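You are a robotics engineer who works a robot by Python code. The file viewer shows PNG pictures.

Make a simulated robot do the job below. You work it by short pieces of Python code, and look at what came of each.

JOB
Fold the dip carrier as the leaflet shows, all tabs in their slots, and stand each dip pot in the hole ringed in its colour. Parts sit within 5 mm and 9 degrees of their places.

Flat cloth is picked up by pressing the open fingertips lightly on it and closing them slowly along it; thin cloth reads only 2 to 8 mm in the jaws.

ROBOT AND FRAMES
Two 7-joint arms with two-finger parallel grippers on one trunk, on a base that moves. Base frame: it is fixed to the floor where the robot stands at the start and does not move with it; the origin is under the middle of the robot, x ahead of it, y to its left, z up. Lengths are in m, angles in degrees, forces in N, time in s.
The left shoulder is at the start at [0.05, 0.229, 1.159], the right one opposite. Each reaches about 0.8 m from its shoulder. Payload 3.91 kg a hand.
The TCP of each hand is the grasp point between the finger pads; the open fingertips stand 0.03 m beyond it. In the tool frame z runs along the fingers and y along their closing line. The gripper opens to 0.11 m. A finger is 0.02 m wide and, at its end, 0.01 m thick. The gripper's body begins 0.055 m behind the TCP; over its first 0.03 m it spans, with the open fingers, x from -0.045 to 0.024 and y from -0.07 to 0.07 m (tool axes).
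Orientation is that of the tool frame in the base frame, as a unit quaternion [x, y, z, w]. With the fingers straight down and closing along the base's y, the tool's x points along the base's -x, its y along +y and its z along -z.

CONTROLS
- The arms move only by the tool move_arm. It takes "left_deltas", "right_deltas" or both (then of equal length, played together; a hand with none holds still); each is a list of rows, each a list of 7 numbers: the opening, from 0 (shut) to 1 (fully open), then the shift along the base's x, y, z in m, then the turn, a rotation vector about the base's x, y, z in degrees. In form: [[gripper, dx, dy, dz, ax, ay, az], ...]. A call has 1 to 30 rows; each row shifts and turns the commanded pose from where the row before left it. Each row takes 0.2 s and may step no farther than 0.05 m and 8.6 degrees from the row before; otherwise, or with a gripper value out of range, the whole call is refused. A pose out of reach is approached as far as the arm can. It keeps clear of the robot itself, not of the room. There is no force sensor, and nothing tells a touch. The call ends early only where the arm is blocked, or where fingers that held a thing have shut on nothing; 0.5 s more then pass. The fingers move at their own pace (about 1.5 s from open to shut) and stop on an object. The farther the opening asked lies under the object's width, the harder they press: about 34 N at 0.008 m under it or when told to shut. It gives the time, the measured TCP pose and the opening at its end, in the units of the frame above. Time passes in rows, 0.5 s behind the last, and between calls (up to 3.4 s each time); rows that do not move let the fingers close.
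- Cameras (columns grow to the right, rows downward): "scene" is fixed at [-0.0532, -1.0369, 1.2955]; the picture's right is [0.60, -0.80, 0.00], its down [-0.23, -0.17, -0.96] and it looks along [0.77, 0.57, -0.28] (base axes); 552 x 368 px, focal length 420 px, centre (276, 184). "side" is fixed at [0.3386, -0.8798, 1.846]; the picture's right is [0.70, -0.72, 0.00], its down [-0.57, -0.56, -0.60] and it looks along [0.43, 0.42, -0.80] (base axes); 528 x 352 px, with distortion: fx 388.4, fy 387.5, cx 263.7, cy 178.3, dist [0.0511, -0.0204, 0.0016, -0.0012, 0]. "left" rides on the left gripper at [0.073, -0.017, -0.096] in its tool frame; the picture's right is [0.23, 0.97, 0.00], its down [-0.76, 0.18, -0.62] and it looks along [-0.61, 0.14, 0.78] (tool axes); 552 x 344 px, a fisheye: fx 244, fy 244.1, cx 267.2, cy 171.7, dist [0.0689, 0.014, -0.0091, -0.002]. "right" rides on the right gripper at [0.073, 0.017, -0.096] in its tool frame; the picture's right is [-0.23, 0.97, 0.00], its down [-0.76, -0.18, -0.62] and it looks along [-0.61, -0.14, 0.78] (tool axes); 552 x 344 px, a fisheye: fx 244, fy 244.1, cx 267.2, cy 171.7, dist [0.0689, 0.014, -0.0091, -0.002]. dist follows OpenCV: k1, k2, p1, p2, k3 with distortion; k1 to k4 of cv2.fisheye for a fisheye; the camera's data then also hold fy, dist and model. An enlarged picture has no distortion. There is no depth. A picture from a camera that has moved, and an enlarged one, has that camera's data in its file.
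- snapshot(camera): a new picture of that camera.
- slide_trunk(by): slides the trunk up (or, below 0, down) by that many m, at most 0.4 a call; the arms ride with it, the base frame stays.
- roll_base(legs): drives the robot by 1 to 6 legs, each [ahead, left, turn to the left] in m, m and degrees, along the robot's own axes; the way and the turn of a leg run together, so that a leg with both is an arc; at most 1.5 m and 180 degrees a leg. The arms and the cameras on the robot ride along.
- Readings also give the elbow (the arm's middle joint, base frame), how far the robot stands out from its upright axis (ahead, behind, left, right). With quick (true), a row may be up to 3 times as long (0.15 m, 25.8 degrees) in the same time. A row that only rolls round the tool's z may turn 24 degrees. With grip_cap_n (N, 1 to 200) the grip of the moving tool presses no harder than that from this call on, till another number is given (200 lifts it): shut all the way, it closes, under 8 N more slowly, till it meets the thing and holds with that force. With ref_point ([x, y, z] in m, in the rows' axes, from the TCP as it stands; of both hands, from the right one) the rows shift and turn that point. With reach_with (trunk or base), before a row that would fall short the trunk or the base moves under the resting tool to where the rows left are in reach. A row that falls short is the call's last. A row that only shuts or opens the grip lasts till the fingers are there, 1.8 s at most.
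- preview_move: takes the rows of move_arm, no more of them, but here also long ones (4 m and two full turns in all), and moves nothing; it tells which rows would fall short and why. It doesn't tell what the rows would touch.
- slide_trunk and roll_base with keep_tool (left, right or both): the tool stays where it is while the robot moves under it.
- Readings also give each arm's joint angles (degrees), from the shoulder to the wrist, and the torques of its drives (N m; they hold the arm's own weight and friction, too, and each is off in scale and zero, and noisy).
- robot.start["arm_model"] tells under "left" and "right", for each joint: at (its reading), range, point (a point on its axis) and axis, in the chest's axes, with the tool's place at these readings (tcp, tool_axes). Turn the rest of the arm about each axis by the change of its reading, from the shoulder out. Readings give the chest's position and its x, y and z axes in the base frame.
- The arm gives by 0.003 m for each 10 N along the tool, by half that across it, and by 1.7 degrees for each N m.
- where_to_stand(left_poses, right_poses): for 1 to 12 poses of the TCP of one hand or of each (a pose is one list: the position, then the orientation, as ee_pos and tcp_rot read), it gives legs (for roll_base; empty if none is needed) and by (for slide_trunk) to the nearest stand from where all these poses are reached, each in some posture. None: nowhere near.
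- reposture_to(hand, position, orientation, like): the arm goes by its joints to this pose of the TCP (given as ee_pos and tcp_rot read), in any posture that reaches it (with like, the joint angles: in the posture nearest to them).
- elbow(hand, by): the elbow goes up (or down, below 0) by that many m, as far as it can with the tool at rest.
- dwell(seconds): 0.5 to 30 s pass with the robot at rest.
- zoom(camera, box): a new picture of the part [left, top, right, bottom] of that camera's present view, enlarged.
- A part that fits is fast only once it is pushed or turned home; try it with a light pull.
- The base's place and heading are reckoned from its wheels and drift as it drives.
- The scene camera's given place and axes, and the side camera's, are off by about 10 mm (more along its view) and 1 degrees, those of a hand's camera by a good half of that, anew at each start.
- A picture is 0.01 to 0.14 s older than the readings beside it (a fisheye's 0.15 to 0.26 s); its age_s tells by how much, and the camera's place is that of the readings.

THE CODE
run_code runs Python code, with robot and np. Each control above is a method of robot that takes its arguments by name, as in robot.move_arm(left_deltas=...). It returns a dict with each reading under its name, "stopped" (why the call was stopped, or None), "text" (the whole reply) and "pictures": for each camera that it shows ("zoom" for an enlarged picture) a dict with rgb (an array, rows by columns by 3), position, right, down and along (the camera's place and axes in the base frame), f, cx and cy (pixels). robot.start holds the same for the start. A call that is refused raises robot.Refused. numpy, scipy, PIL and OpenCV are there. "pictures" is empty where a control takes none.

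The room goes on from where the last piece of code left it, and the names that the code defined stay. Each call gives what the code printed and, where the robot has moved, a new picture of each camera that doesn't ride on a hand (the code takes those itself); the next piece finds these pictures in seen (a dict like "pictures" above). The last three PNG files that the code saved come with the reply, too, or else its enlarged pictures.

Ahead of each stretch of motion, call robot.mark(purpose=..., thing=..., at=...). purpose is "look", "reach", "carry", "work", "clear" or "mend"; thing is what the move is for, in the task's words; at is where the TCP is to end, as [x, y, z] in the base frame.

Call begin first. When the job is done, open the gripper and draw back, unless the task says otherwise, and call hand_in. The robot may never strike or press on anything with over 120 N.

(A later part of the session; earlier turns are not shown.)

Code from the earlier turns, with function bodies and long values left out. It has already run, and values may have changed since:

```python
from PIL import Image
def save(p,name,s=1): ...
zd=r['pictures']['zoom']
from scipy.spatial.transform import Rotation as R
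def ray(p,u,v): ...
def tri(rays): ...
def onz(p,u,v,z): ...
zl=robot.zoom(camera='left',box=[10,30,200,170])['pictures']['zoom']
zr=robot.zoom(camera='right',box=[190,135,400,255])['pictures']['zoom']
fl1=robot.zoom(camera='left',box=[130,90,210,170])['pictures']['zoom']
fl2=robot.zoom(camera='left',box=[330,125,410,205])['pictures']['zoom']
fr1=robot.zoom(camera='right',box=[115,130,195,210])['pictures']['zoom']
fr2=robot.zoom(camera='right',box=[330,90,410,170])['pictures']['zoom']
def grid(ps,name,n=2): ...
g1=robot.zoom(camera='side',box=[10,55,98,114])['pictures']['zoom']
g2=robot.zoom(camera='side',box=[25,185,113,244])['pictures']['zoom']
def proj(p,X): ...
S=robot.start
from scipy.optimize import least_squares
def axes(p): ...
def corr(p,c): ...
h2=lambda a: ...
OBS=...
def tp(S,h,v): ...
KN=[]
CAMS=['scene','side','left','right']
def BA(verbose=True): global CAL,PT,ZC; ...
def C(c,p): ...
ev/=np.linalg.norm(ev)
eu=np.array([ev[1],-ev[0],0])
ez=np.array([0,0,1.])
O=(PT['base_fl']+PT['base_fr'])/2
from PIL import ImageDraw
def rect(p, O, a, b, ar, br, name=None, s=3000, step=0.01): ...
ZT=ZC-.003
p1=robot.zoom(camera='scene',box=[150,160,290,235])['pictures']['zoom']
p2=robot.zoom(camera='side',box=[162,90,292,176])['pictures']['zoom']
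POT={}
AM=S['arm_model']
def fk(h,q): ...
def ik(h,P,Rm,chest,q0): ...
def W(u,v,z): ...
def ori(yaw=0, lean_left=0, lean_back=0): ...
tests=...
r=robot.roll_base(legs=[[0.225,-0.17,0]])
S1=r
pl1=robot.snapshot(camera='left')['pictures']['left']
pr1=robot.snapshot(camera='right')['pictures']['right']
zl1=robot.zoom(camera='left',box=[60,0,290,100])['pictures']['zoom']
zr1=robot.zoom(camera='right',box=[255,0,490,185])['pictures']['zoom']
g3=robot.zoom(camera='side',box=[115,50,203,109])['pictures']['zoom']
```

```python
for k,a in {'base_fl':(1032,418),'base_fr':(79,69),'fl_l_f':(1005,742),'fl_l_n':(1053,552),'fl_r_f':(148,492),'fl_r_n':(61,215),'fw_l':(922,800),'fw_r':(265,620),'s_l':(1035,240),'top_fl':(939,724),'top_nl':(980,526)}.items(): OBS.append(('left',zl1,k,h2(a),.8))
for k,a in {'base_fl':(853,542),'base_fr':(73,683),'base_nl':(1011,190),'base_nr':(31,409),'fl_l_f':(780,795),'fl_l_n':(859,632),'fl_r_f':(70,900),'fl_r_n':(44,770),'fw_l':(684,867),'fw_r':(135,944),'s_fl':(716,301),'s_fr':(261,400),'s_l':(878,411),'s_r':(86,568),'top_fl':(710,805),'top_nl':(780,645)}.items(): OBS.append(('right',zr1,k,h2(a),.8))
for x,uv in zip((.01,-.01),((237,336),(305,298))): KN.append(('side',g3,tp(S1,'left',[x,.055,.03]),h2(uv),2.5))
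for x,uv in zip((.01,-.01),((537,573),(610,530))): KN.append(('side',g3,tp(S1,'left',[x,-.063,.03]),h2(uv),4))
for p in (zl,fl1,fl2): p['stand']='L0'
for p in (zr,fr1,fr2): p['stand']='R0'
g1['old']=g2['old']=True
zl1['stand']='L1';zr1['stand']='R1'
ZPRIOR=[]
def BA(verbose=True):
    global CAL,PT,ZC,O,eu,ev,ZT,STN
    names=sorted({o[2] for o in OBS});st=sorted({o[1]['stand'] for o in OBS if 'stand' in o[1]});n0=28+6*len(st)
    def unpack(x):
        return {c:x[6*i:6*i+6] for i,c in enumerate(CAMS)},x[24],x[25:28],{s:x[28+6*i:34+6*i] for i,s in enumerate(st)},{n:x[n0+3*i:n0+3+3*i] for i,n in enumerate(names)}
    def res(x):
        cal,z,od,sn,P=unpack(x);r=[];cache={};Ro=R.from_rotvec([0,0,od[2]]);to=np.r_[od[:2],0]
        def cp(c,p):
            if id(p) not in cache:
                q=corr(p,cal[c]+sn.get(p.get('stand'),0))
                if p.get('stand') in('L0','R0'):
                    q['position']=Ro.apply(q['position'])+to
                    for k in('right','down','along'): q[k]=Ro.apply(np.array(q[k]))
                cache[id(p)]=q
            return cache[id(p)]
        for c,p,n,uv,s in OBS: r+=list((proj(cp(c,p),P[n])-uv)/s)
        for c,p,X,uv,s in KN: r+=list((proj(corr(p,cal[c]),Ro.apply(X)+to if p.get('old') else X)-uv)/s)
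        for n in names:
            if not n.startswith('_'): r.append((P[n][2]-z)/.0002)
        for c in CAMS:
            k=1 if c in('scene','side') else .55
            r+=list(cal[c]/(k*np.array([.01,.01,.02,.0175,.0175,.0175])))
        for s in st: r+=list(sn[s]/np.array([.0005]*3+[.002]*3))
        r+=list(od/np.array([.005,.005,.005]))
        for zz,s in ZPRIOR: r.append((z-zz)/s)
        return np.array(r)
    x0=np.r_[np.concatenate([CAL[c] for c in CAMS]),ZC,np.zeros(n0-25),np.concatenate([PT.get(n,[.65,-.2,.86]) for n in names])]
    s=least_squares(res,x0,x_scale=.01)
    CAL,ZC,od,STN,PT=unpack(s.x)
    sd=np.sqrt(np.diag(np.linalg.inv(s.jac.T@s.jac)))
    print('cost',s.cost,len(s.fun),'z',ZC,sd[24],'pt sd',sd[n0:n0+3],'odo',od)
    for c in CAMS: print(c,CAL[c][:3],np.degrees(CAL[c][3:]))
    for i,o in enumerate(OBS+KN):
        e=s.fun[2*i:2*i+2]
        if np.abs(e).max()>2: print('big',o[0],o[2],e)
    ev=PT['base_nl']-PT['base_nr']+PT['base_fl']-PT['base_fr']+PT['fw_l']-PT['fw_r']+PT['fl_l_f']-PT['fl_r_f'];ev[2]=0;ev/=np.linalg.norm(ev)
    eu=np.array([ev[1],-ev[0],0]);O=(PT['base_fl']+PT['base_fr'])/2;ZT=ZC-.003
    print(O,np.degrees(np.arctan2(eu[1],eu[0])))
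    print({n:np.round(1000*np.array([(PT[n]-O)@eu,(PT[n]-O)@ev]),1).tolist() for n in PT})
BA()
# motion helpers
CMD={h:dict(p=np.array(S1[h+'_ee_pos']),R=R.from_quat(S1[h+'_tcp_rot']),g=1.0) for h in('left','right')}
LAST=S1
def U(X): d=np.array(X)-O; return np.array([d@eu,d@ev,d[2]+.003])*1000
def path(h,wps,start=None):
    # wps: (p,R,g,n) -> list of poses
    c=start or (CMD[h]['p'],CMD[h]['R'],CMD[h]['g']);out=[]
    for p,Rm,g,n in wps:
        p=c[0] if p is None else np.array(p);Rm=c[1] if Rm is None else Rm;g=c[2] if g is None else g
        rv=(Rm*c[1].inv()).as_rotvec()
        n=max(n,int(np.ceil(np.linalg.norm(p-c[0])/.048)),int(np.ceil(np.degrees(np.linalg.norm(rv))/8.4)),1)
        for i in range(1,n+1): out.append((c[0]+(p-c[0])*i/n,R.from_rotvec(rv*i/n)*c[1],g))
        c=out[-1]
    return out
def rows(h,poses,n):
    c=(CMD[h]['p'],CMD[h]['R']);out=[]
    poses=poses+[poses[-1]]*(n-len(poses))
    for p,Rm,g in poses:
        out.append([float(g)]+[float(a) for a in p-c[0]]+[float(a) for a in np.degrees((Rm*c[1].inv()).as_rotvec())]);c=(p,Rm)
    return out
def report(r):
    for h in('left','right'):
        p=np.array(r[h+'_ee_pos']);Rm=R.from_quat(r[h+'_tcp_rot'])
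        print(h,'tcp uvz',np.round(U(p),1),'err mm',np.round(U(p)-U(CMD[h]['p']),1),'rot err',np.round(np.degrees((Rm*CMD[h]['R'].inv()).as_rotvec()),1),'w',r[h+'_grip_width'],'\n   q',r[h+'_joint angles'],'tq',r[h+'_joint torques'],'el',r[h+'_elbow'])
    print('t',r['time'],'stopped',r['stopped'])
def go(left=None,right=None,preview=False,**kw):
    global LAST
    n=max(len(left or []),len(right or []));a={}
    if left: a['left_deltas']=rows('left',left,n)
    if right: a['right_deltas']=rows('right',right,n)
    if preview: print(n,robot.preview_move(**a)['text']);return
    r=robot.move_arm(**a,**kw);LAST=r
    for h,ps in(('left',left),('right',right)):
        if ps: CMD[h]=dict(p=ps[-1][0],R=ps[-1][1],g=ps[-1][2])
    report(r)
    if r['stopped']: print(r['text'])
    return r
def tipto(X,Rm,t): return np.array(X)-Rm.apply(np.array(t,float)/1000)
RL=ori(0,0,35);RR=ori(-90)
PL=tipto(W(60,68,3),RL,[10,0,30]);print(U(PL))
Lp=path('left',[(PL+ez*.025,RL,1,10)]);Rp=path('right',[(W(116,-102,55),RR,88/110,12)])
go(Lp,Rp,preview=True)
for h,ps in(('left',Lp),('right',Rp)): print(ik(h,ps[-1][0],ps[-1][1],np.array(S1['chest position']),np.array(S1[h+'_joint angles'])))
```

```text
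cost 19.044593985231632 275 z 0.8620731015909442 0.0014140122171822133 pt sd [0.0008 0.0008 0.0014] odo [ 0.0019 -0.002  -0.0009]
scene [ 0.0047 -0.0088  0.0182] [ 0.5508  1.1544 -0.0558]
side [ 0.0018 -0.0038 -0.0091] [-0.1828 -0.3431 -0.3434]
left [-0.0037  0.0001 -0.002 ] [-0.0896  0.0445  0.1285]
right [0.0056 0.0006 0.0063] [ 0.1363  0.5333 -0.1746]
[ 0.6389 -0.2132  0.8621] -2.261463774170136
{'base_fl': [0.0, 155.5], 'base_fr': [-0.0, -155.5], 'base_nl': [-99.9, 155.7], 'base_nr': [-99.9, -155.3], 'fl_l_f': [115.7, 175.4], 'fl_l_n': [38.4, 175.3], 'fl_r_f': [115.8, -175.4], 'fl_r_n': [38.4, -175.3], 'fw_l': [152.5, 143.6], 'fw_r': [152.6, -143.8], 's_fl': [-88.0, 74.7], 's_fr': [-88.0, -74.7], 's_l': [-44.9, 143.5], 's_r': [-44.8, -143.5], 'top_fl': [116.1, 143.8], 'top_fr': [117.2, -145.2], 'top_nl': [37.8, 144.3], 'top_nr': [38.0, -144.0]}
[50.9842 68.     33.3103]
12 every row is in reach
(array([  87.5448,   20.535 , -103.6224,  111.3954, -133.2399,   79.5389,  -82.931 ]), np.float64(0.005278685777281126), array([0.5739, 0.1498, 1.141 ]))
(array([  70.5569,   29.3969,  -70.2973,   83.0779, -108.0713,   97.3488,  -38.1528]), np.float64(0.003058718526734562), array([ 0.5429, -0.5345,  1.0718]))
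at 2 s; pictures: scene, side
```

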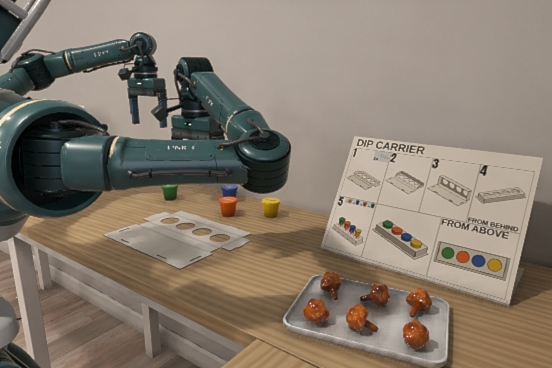

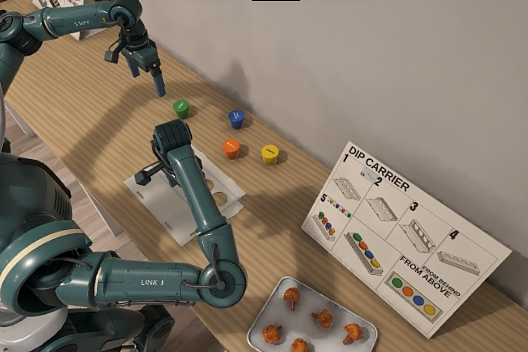

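```python
Lp=path('left',[(PL+ez*.015,RL,1,11)]);Rp=path('right',[(W(119,-104,48),RR,78/110,12)])
robot.mark(purpose='reach',thing='dip carrier, long flap',at=list(W(119,-104,31)))
r=go(Lp,Rp);S2=r
def snap(c,name=None,s=2):
    p=robot.snapshot(camera=c)['pictures'][c]
    if name: save(p,name,s)
    return p
def zoom(c,box,name=None,s=2):
    p=robot.zoom(camera=c,box=[int(round(b)) for b in box])['pictures']['zoom']
    if name: save(p,name,s)
    return p
snap('left','a.png');snap('right','b.png');zoom('scene',[130,170,270,270],'c.png');
```

```text
left tcp uvz [52.4 69.4 49. ] err mm [1.4 1.4 0.7] rot err [-0.1  0.2  0.3] w 0.1097 
   q [94.4, 18.0, -112.3, 110.6, -130.2, 72.9, -77.4] tq [11.42, 0.06, 7.92, -0.06, -0.64, -0.02, 0.24] el [0.5771, 0.1397, 1.1731]
right tcp uvz [ 118.8 -104.2   47.5] err mm [-0.2 -0.2 -0.5] rot err [ 0.   0.3 -0.2] w 0.078 
   q [79.3, 31.3, -84.6, 81.9, -98.8, 88.6, -36.9] tq [14.1, 0.22, 5.56, 0.86, -0.17, -0.12, 0.04] el [0.5495, -0.543, 1.1077]
t 5.3 stopped None
at 5 s; pictures: scene, side, a.png, b.png, c.png
```

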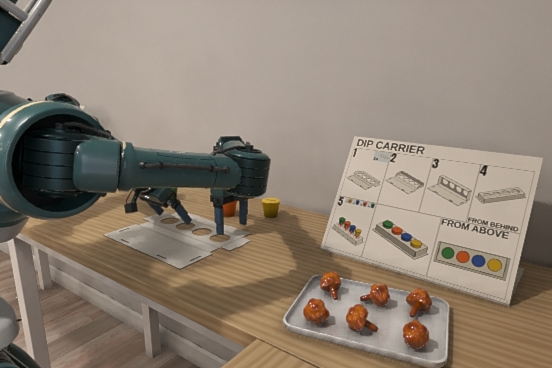

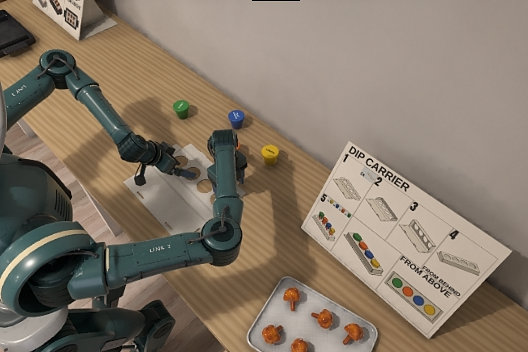

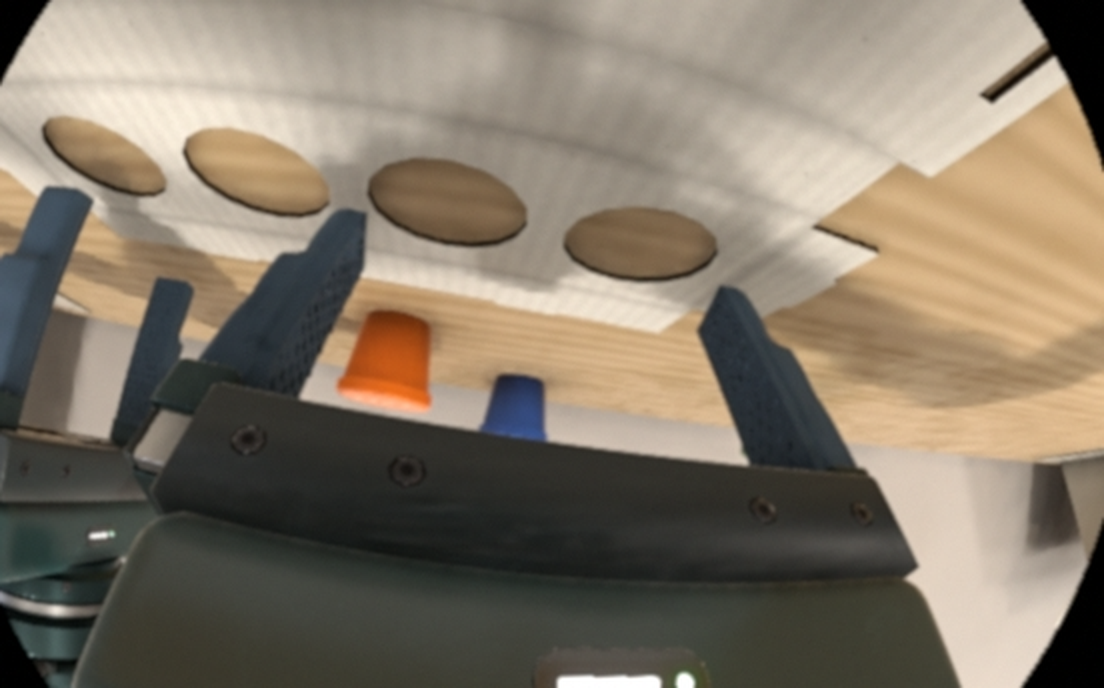

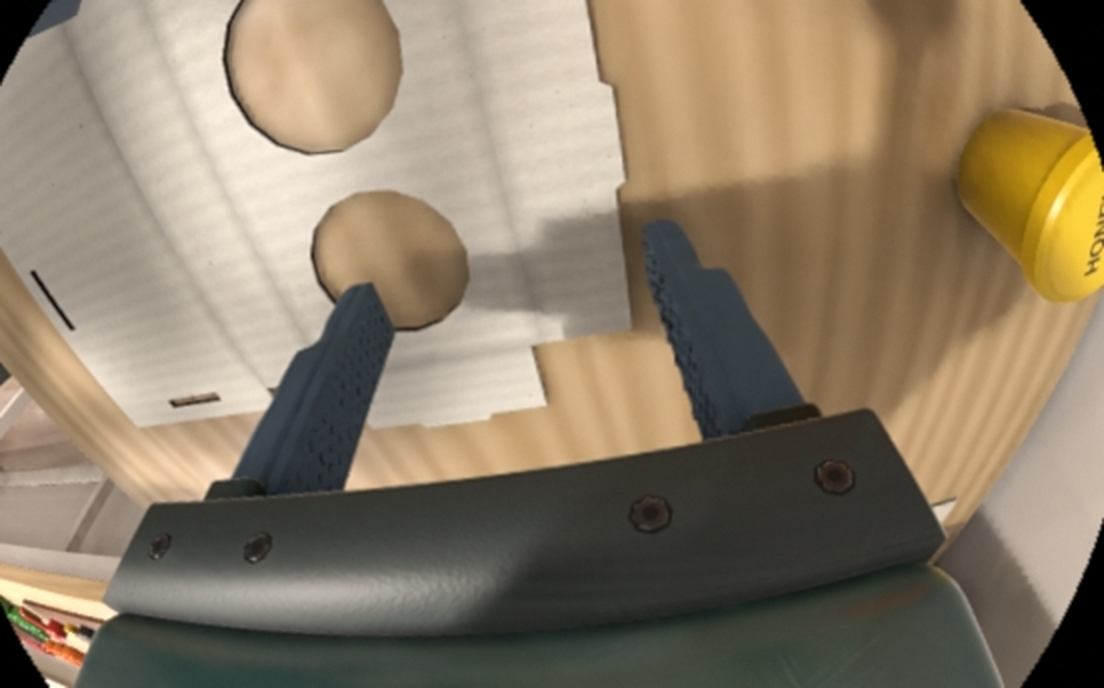

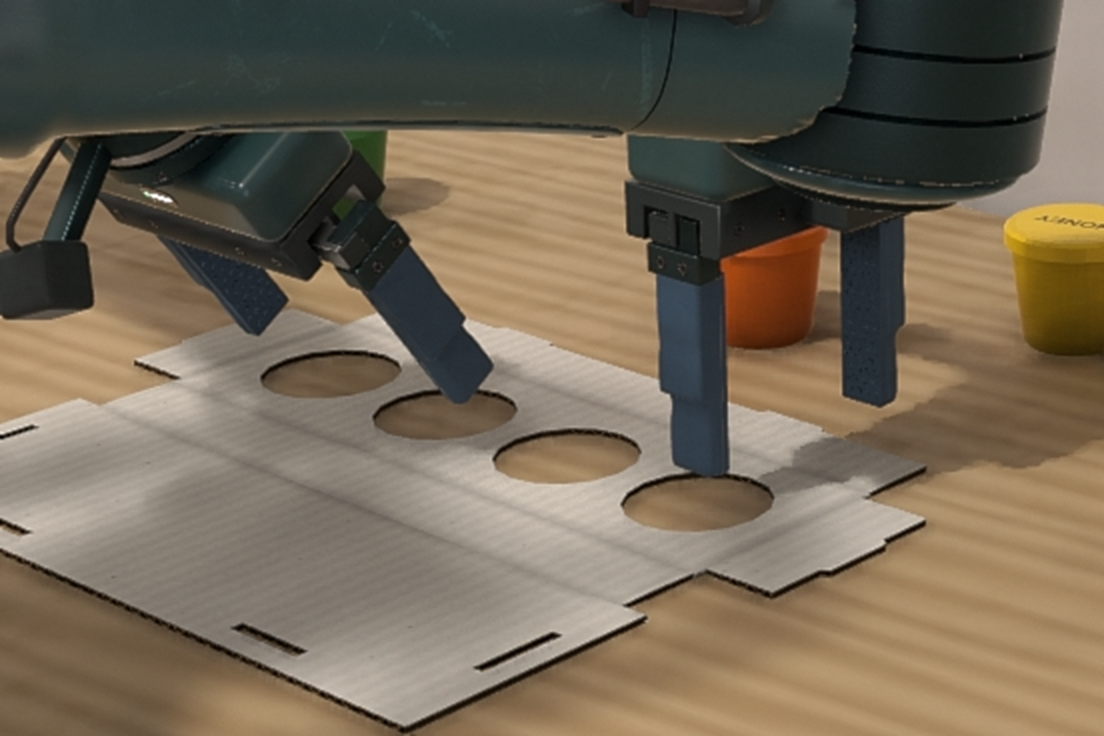

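```python
def card(A=0,B=0,Cc=0,EL=0,ER=0,face=1.5):
    # outlines (uvz, mm); hinges in the mid plane
    def rot(a): a=np.radians(a);return np.array([[np.cos(a),0,-np.sin(a)],[0,1,0],[np.sin(a),0,np.cos(a)]])
    a0=np.array([-.4,0,1.5]);b0=a0+rot(A)@[33.5,0,0];c0=b0+rot(A+B)@[87.8,0,0];out={}
    f=lambda o,M,ps:[o+M@np.array([u,v,face]) for u,v in ps]
    box=lambda u0,u1,v0,v1:[(u0,v0),(u1,v0),(u1,v1),(u0,v1)]
    out['base']=f(a0,np.eye(3),box(-99.5,0,-155.5,155.5))
    for s in(1,-1):
        out['sf%d'%s]=f(a0,np.eye(3),box(-90.2,-85.2,s*58,s*91.5));out['se%d'%s]=f(a0,np.eye(3),box(-61,-27.4,s*141.2,s*146.2))
    out['back']=f(a0,rot(A),box(0,33.5,-143.7,143.7));out['top']=f(b0,rot(A+B),box(0,87.8,-143.7,143.7))
    for v in(-102,-34,34,102): out['h%d'%v]=f(b0,rot(A+B),[(43.9+27*np.cos(t),v+27*np.sin(t)) for t in np.arange(16)*np.pi/8])
    out['front']=f(c0,rot(A+B+Cc),[(0,-143.7),(31.8,-143.7),(31.8,-90.5),(34.8,-89),(34.8,-60.5),(31.8,-59),(31.8,59),(34.8,60.5),(34.8,89),(31.8,90.5),(31.8,143.7),(0,143.7)])
    for s,E in((1,EL),(-1,ER)):
        e=np.radians(E)
        out['end%d'%s]=[b0+rot(A+B)@np.array([u,s*(143.7+l*np.cos(e)-face*np.sin(e)),l*np.sin(e)+face*np.cos(e)]) for u,l in[(5.2,0),(5.2,31.8),(28.2,31.8),(29.7,34.8),(58.1,34.8),(59.6,31.8),(82.6,31.8),(82.6,0)]]
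    return out
def over(c,p,name,cd=None,r=None,s=2):
    q=C(c,p);im=Image.fromarray(p['rgb'].astype(np.uint8));im=im.resize((im.width*s,im.height*s),Image.LANCZOS);d=ImageDraw.Draw(im)
    def poly(X,col):
        for a,b in zip(X,X[1:]+X[:1]):
            if min((a-q['position'])@q['along'],(b-q['position'])@q['along'])>.005:
                d.line(list((proj(q,a)+.5)*s-.5)+list((proj(q,b)+.5)*s-.5),fill=col)
    for k,v in (cd or {}).items(): poly([W(*x) for x in v],'red')
    if r:
        for h in('left','right'):
            w=r[h+'_grip_width']/2
            for sg in(1,-1): poly([tp(r,h,[x,sg*w,z]) for x,z in((.01,0),(.01,.03),(-.01,.03),(-.01,0))],'lime')
    im.save(name)
g4=zoom('scene',[152,190,262,250]);over('scene',g4,'a.png',card(),S2)
zr2=zoom('right',[130,20,370,230]);over('right',zr2,'b.png',card(),S2)
zl2=zoom('left',[150,40,480,200]);over('left',zl2,'c.png',card(),S2)
```

```text
at 5 s; pictures: a.png, b.png, c.png
```

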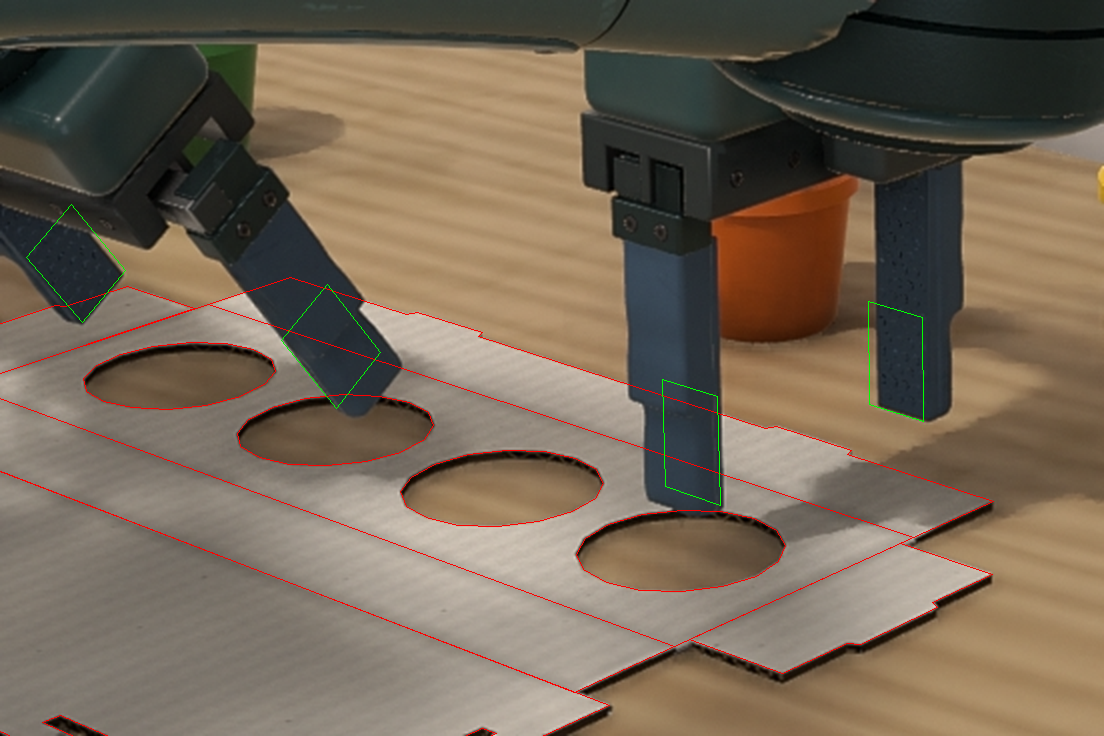

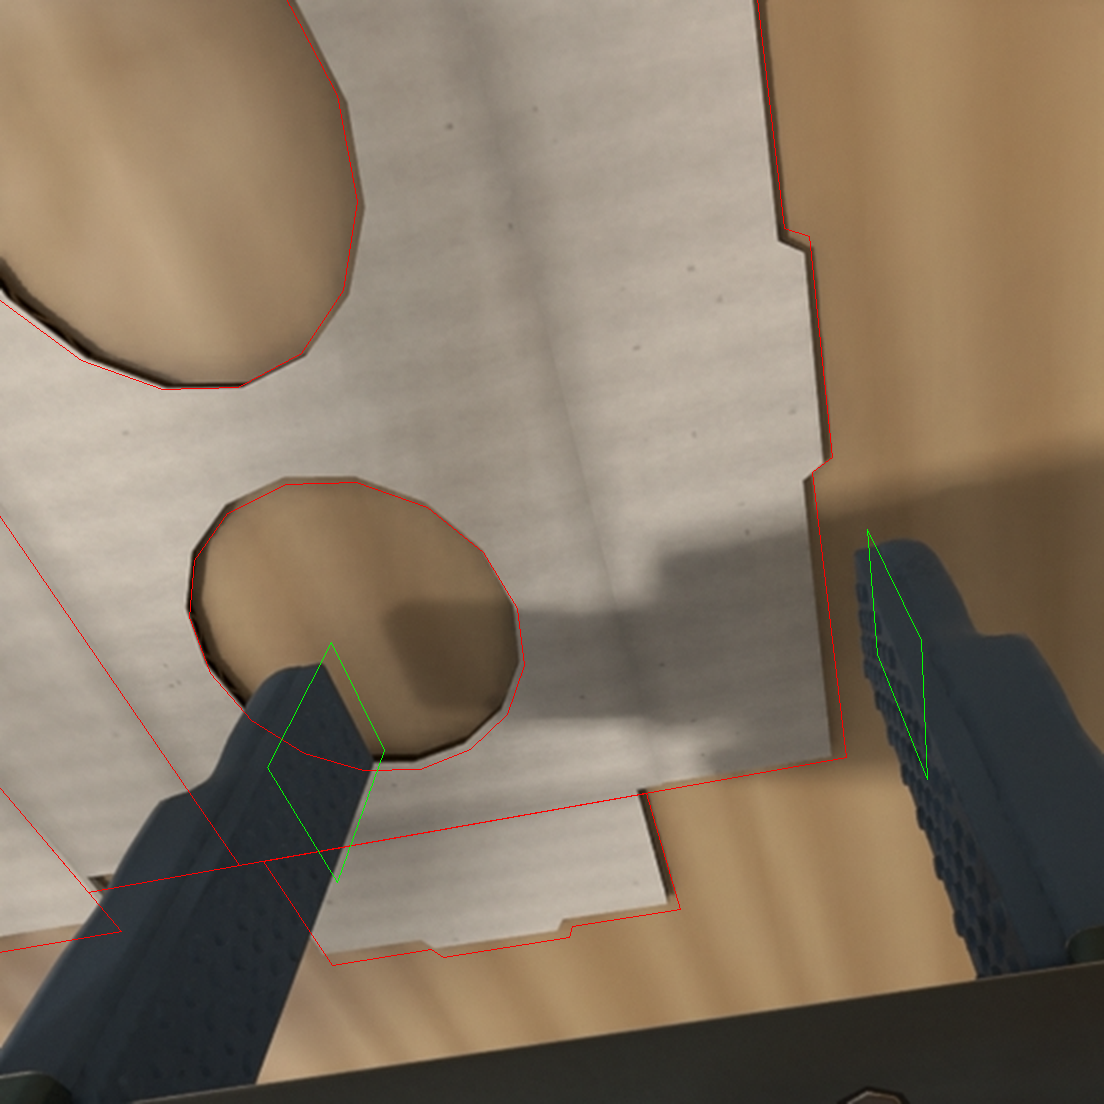

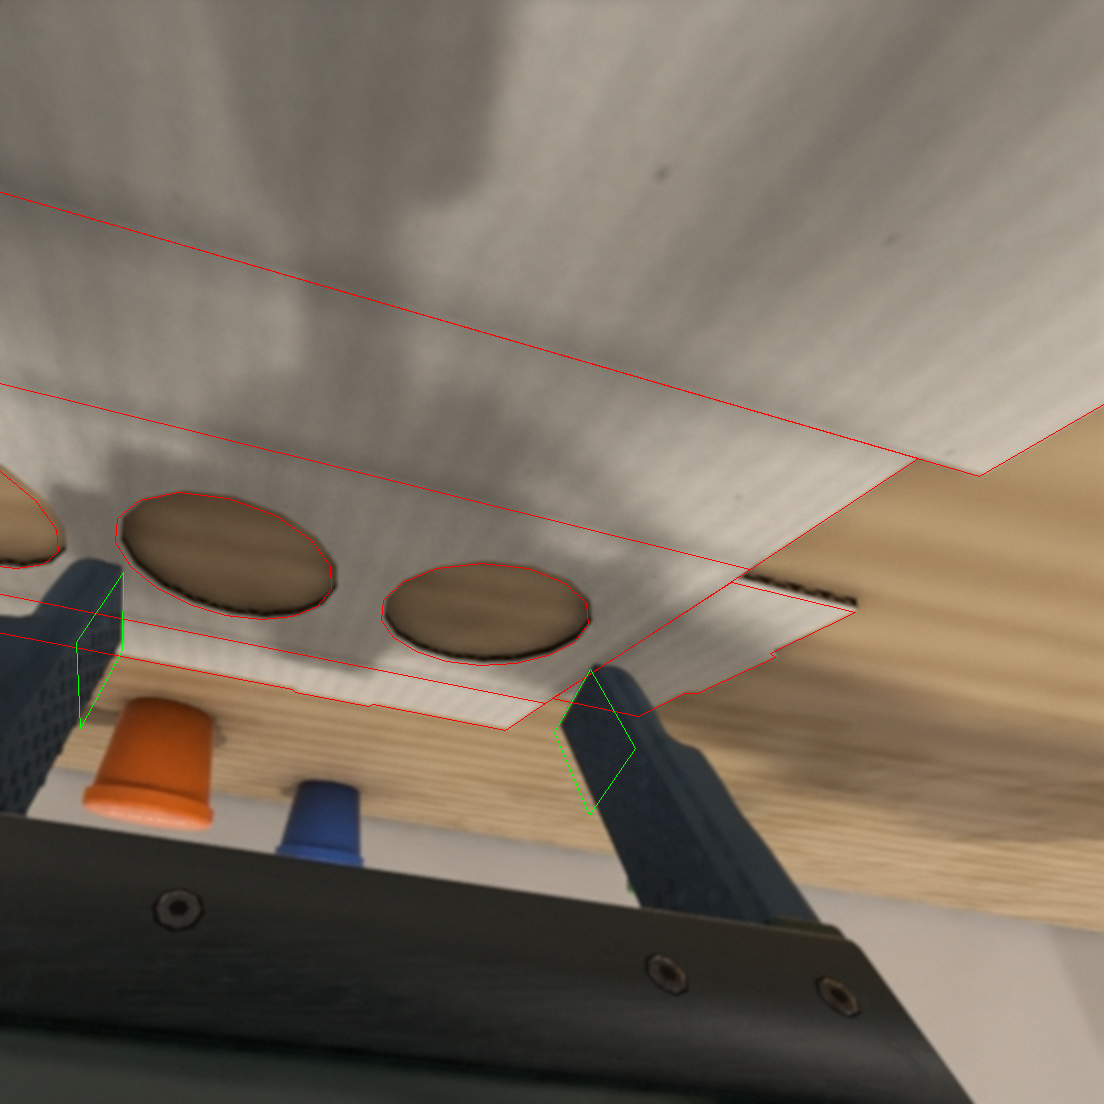

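```python
for h,p,s in(('right',zr,S),('right',zr1,S1),('right',zr2,S2),('left',zl,S),('left',zl1,S1),('left',zl2,S2)):
    Rm=R.from_quat(s[h+'_tcp_rot']);print(h,Rm.inv().apply(p['position']-np.array(s[h+'_ee_pos'])),Rm.inv().apply(np.array(p['along'])),Rm.inv().apply(np.array(p['right'])))
zr2['stand']='R2';zl2['stand']='L2'
for k,a in {'fw_r':(832,756),'fl_r_f':(668,903),'top_fr':(638,795),'base_fr':(112,924)}.items():
    if k in('fw_r','fl_r_f'): OBS.append(('right',zr2,k,h2(a),.8))
for k,a in {'base_fl':(979,476),'fl_l_n':(857,607),'fw_l':(508,727),'top_nl':(733,580)}.items(): OBS.append(('left',zl2,k,h2(a),.8))
for k,a,b,c in(('tabR1',(779,240),(479,681),(790,263)),('tabR2',(804,482),(401,658),(835,297))):
    OBS+=[('right',zr2,k,h2(a),.8),('left',zl1,k,h2(b),.8),('side',zd,k,h2(c),1)]
for x,uv in zip((.01,-.01),((876,406),(925,422))): KN.append(('scene',g4,tp(S2,'right',[x,.039,.03]),h2(uv),1.5))
for x,uv in zip((.01,-.01),((81,325),(125,274))): KN.append(('scene',g4,tp(S2,'left',[x,.055,.03]),h2(uv),1.5))
for x,y,uv in((.01,-.039,(324,662)),(-.01,-.039,(375,764)),(.01,.039,(854,548))): KN.append(('right',zr2,tp(S2,'right',[x,y,.03]),h2(uv),3))
Oold,euold=O.copy(),eu.copy()
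BA();print(O-Oold);report(S2)
```

```text
right [ 0.0749  0.0181 -0.0944] [-0.6067 -0.1439  0.7818] [-0.2292  0.9733  0.0011]
right [ 0.0723  0.016  -0.0941] [-0.6057 -0.1419  0.7829] [-0.2284  0.9736 -0.0002]
right [ 0.0723  0.0155 -0.0945] [-0.6066 -0.142   0.7823] [-0.2289  0.9734 -0.0008]
left [ 0.0727 -0.017  -0.0964] [-0.6075  0.1426  0.7814] [0.2299 0.9732 0.0012]
left [ 0.0724 -0.0164 -0.096 ] [-0.6052  0.1419  0.7832] [ 0.2276  0.9738 -0.0006]
left [ 0.0748 -0.0166 -0.096 ] [-0.6087  0.1405  0.7808] [0.2258 0.9742 0.0007]
cost 51.895903317945816 327 z 0.8621859177511597 0.00043812785790995766 pt sd [0.0005 0.0006 0.0005] odo [ 0.0023 -0.0012 -0.0013]
scene [ 0.0011 -0.0074  0.0191] [ 0.6159  1.293  -0.0197]
side [-0.0002 -0.0025 -0.0085] [-0.1475 -0.2799 -0.199 ]
left [-0.0035  0.0001 -0.0023] [-0.1524 -0.0341  0.2803]
right [ 0.0062 -0.0001  0.0054] [ 0.0515  0.4645 -0.0866]
big side tabR1 [ 2.6165 -0.3241]
big right [ 0.7148 -0.3104  0.8768] [ 0.9631 -2.3871]
big right [ 0.7927 -0.3137  0.8764] [ 1.4065 -2.2825]
[ 0.6385 -0.2127  0.8622] -2.4479437264799766
{'base_fl': [-0.0, 155.5], 'base_fr': [0.0, -155.5], 'base_nl': [-99.9, 155.5], 'base_nr': [-99.8, -155.3], 'fl_l_f': [115.7, 175.4], 'fl_l_n': [38.1, 175.3], 'fl_r_f': [115.5, -174.9], 'fl_r_n': [38.4, -175.2], 'fw_l': [152.4, 143.8], 'fw_r': [152.4, -143.5], 's_fl': [-88.0, 74.6], 's_fr': [-87.9, -74.8], 's_l': [-44.9, 143.4], 's_r': [-44.7, -143.5], 'tabR1': [153.7, -59.6], 'tabR2': [153.3, -91.5], 'top_fl': [116.0, 143.8], 'top_fr': [117.1, -145.1], 'top_nl': [38.0, 144.1], 'top_nr': [38.0, -143.9]}
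[-0.0004  0.0005  0.0001]
left tcp uvz [52.6 69.1 48.9] err mm [1.4 1.4 0.7] rot err [-0.1  0.2  0.3] w 0.1097 
   q [94.4, 18.0, -112.3, 110.6, -130.2, 72.9, -77.4] tq [11.42, 0.06, 7.92, -0.06, -0.64, -0.02, 0.24] el [0.5771, 0.1397, 1.1731]
right tcp uvz [ 119.6 -104.3   47.4] err mm [-0.2 -0.2 -0.5] rot err [ 0.   0.3 -0.2] w 0.078 
   q [79.3, 31.3, -84.6, 81.9, -98.8, 88.6, -36.9] tq [14.1, 0.22, 5.56, 0.86, -0.17, -0.12, 0.04] el [0.5495, -0.543, 1.1077]
t 5.3 stopped None
at 5 s; pictures: none, as the robot has not moved
```

```python
RL=ori(0,0,35);RR=ori(-90)
PL=tipto(W(59,67,-3.3),RL,[10,0,30])
Lp=path('left',[(PL+ez*.008,RL,1,2),(PL,RL,1,2)])
Rp=path('right',[(W(119,-104,30.5),RR,78/110,4),(W(115,-104,30.5),RR,None,2),(W(150-39,-104,30.5),RR,None,2)])
robot.mark(purpose='reach',thing='dip carrier, long flap',at=list(Rp[-1][0]))
r=go(Lp,Rp)
over('scene',zoom('scene',[190,205,262,253]),'a.png',card(),r)
over('right',zoom('right',[250,70,370,190]),'b.png',card(),r)
```

```text
left tcp uvz [50.2 68.2 33.9] err mm [0.3 1.2 6.9] rot err [-0.  -0.3 -0.2] w 0.1097 
   q [92.6, 17.3, -113.5, 110.0, -133.0, 72.3, -76.4] tq [7.41, -0.09, 4.9, -0.28, 0.25, -0.71, 0.33] el [0.5787, 0.1341, 1.1611]
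right tcp uvz [ 113.  -105.8   30.2] err mm [ 2.  -1.8 -0.3] rot err [ 0.1 -0.1 -0.1] w 0.0783 
   q [77.6, 31.9, -85.4, 83.3, -100.2, 86.8, -36.0] tq [13.14, 0.21, 5.24, 1.55, 0.13, 0.42, -0.07] el [0.5449, -0.546, 1.1016]
t 7.3 stopped None
at 7 s; pictures: scene, side, a.png, b.png
```

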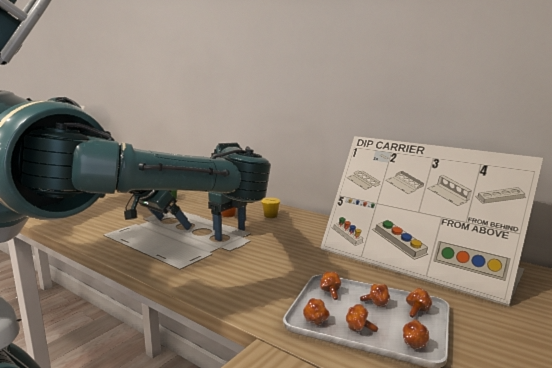

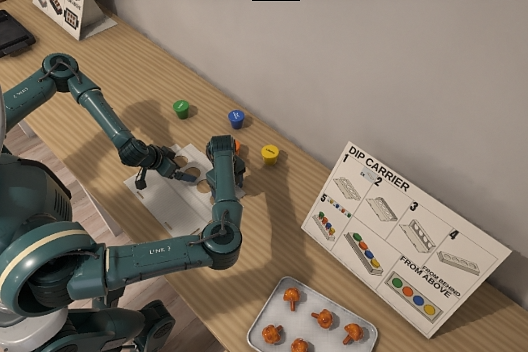

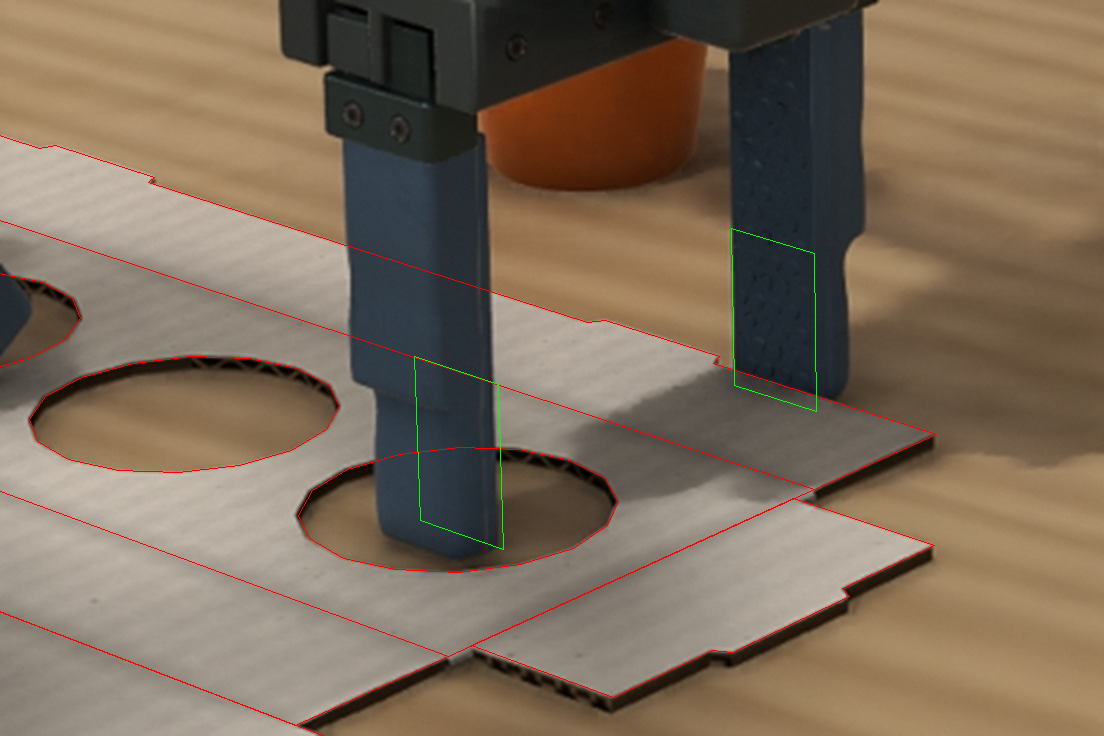

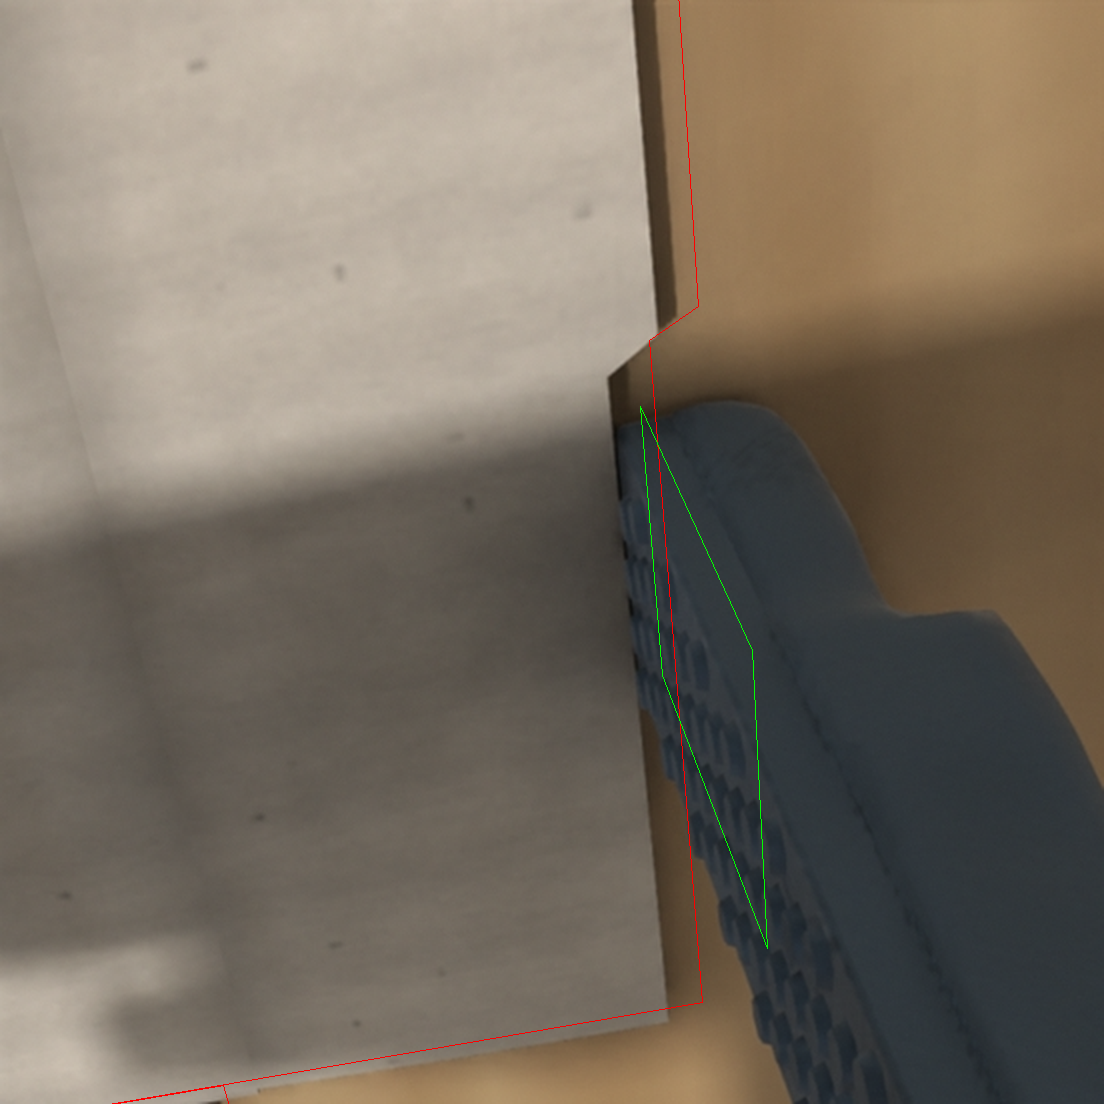

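```python
def arc(th,r0=31.8,pre=3.8):
    t=np.radians(th); return (r0-pre)*np.cos(t)+1.3*np.sin(t),1.8+(r0-pre)*np.sin(t)-1.3*np.cos(t)
wp=[]
for th in(0,8,17,27,38,50):
    a,z=arc(th);wp.append((W(121+a-39,-104,z+30),RR,None,1))
robot.mark(purpose='work',thing='dip carrier, long flap',at=list(wp[-1][0]))
r=go(path('left',[(PL-ez*.002,RL,1,1)]),path('right',wp))
over('scene',zoom('scene',[190,200,268,252]),'a.png',card(Cc=50),r)
snap('left','b.png');
```

```text
left tcp uvz [50.1 67.9 33.8] err mm [0.1 0.9 8.8] rot err [-0.  -0.5 -0.6] w 0.1097 
   q [92.6, 17.3, -113.6, 110.1, -133.3, 72.1, -76.5] tq [5.93, -0.7, 3.82, 0.0, 0.57, -0.82, 0.51] el [0.5753, 0.1331, 1.1622]
right tcp uvz [ 102.6 -104.4   52. ] err mm [ 1.6 -0.4 -0.4] rot err [-0.  -0.2 -0.1] w 0.078 
   q [79.2, 33.4, -84.5, 87.2, -99.0, 89.1, -33.8] tq [13.96, -0.48, 5.7, 0.85, -0.15, -0.08, -0.04] el [0.541, -0.5527, 1.1084]
t 9.5 stopped None
at 10 s; pictures: scene, side, a.png, b.png
```

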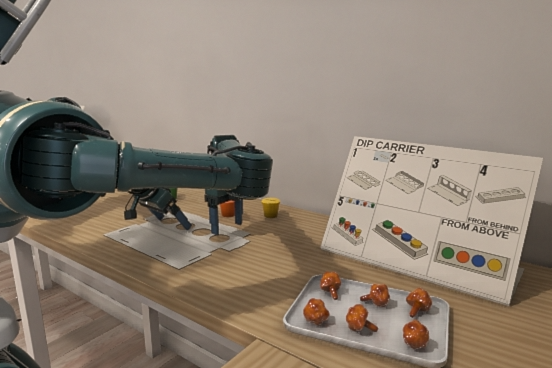

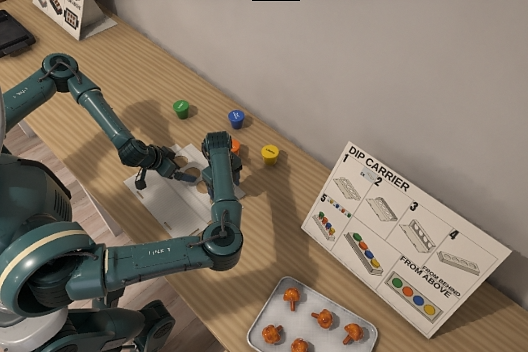

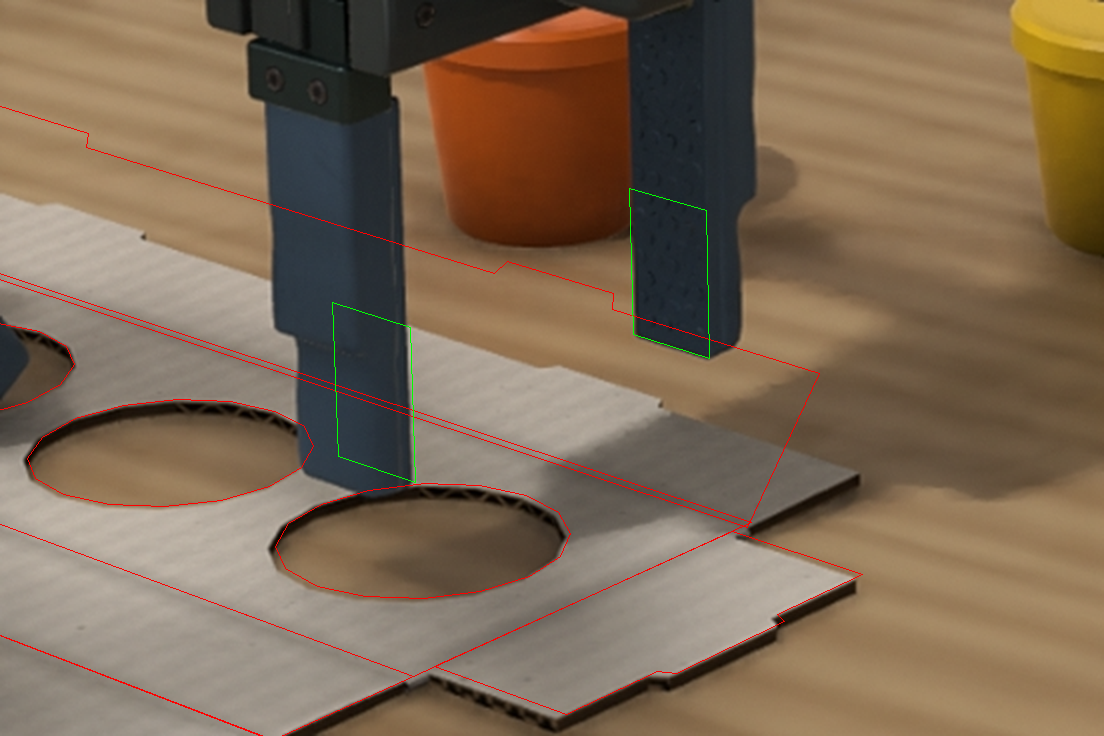

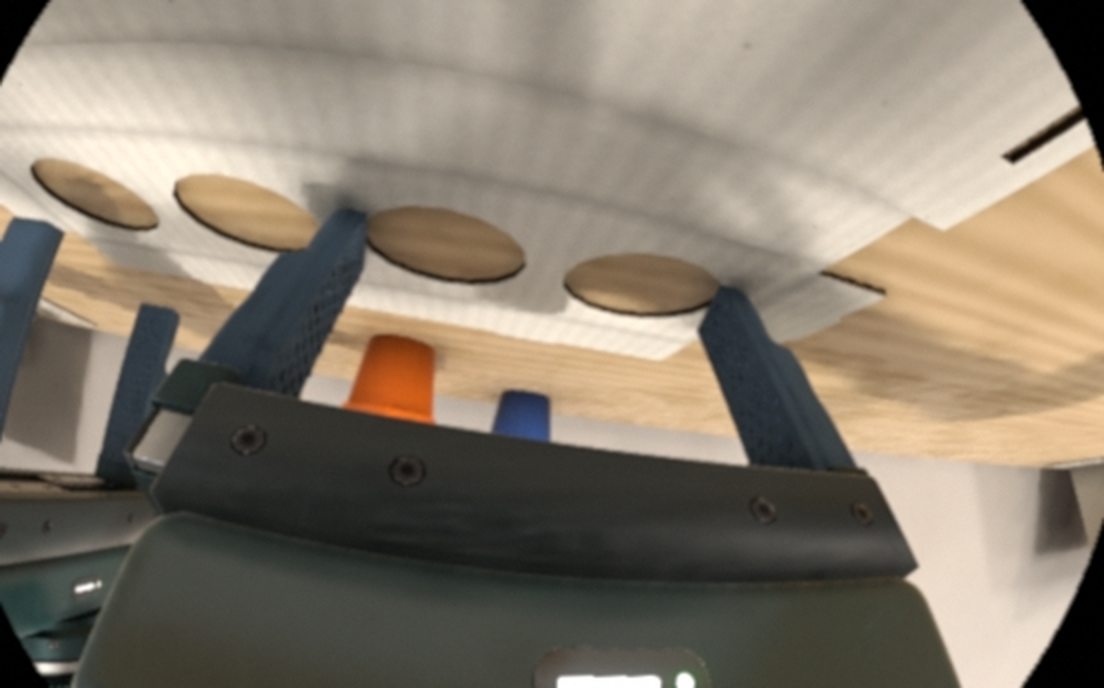

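```python
over('scene',zoom('scene',[205,222,259,258]),'a.png',card(),LAST)
over('right',zoom('right',[230,30,400,200]),'b.png',card(),LAST)
over('left',zoom('left',[0,70,170,200]),'c.png',card(),LAST)
```

```text
at 10 s; pictures: a.png, b.png, c.png
```

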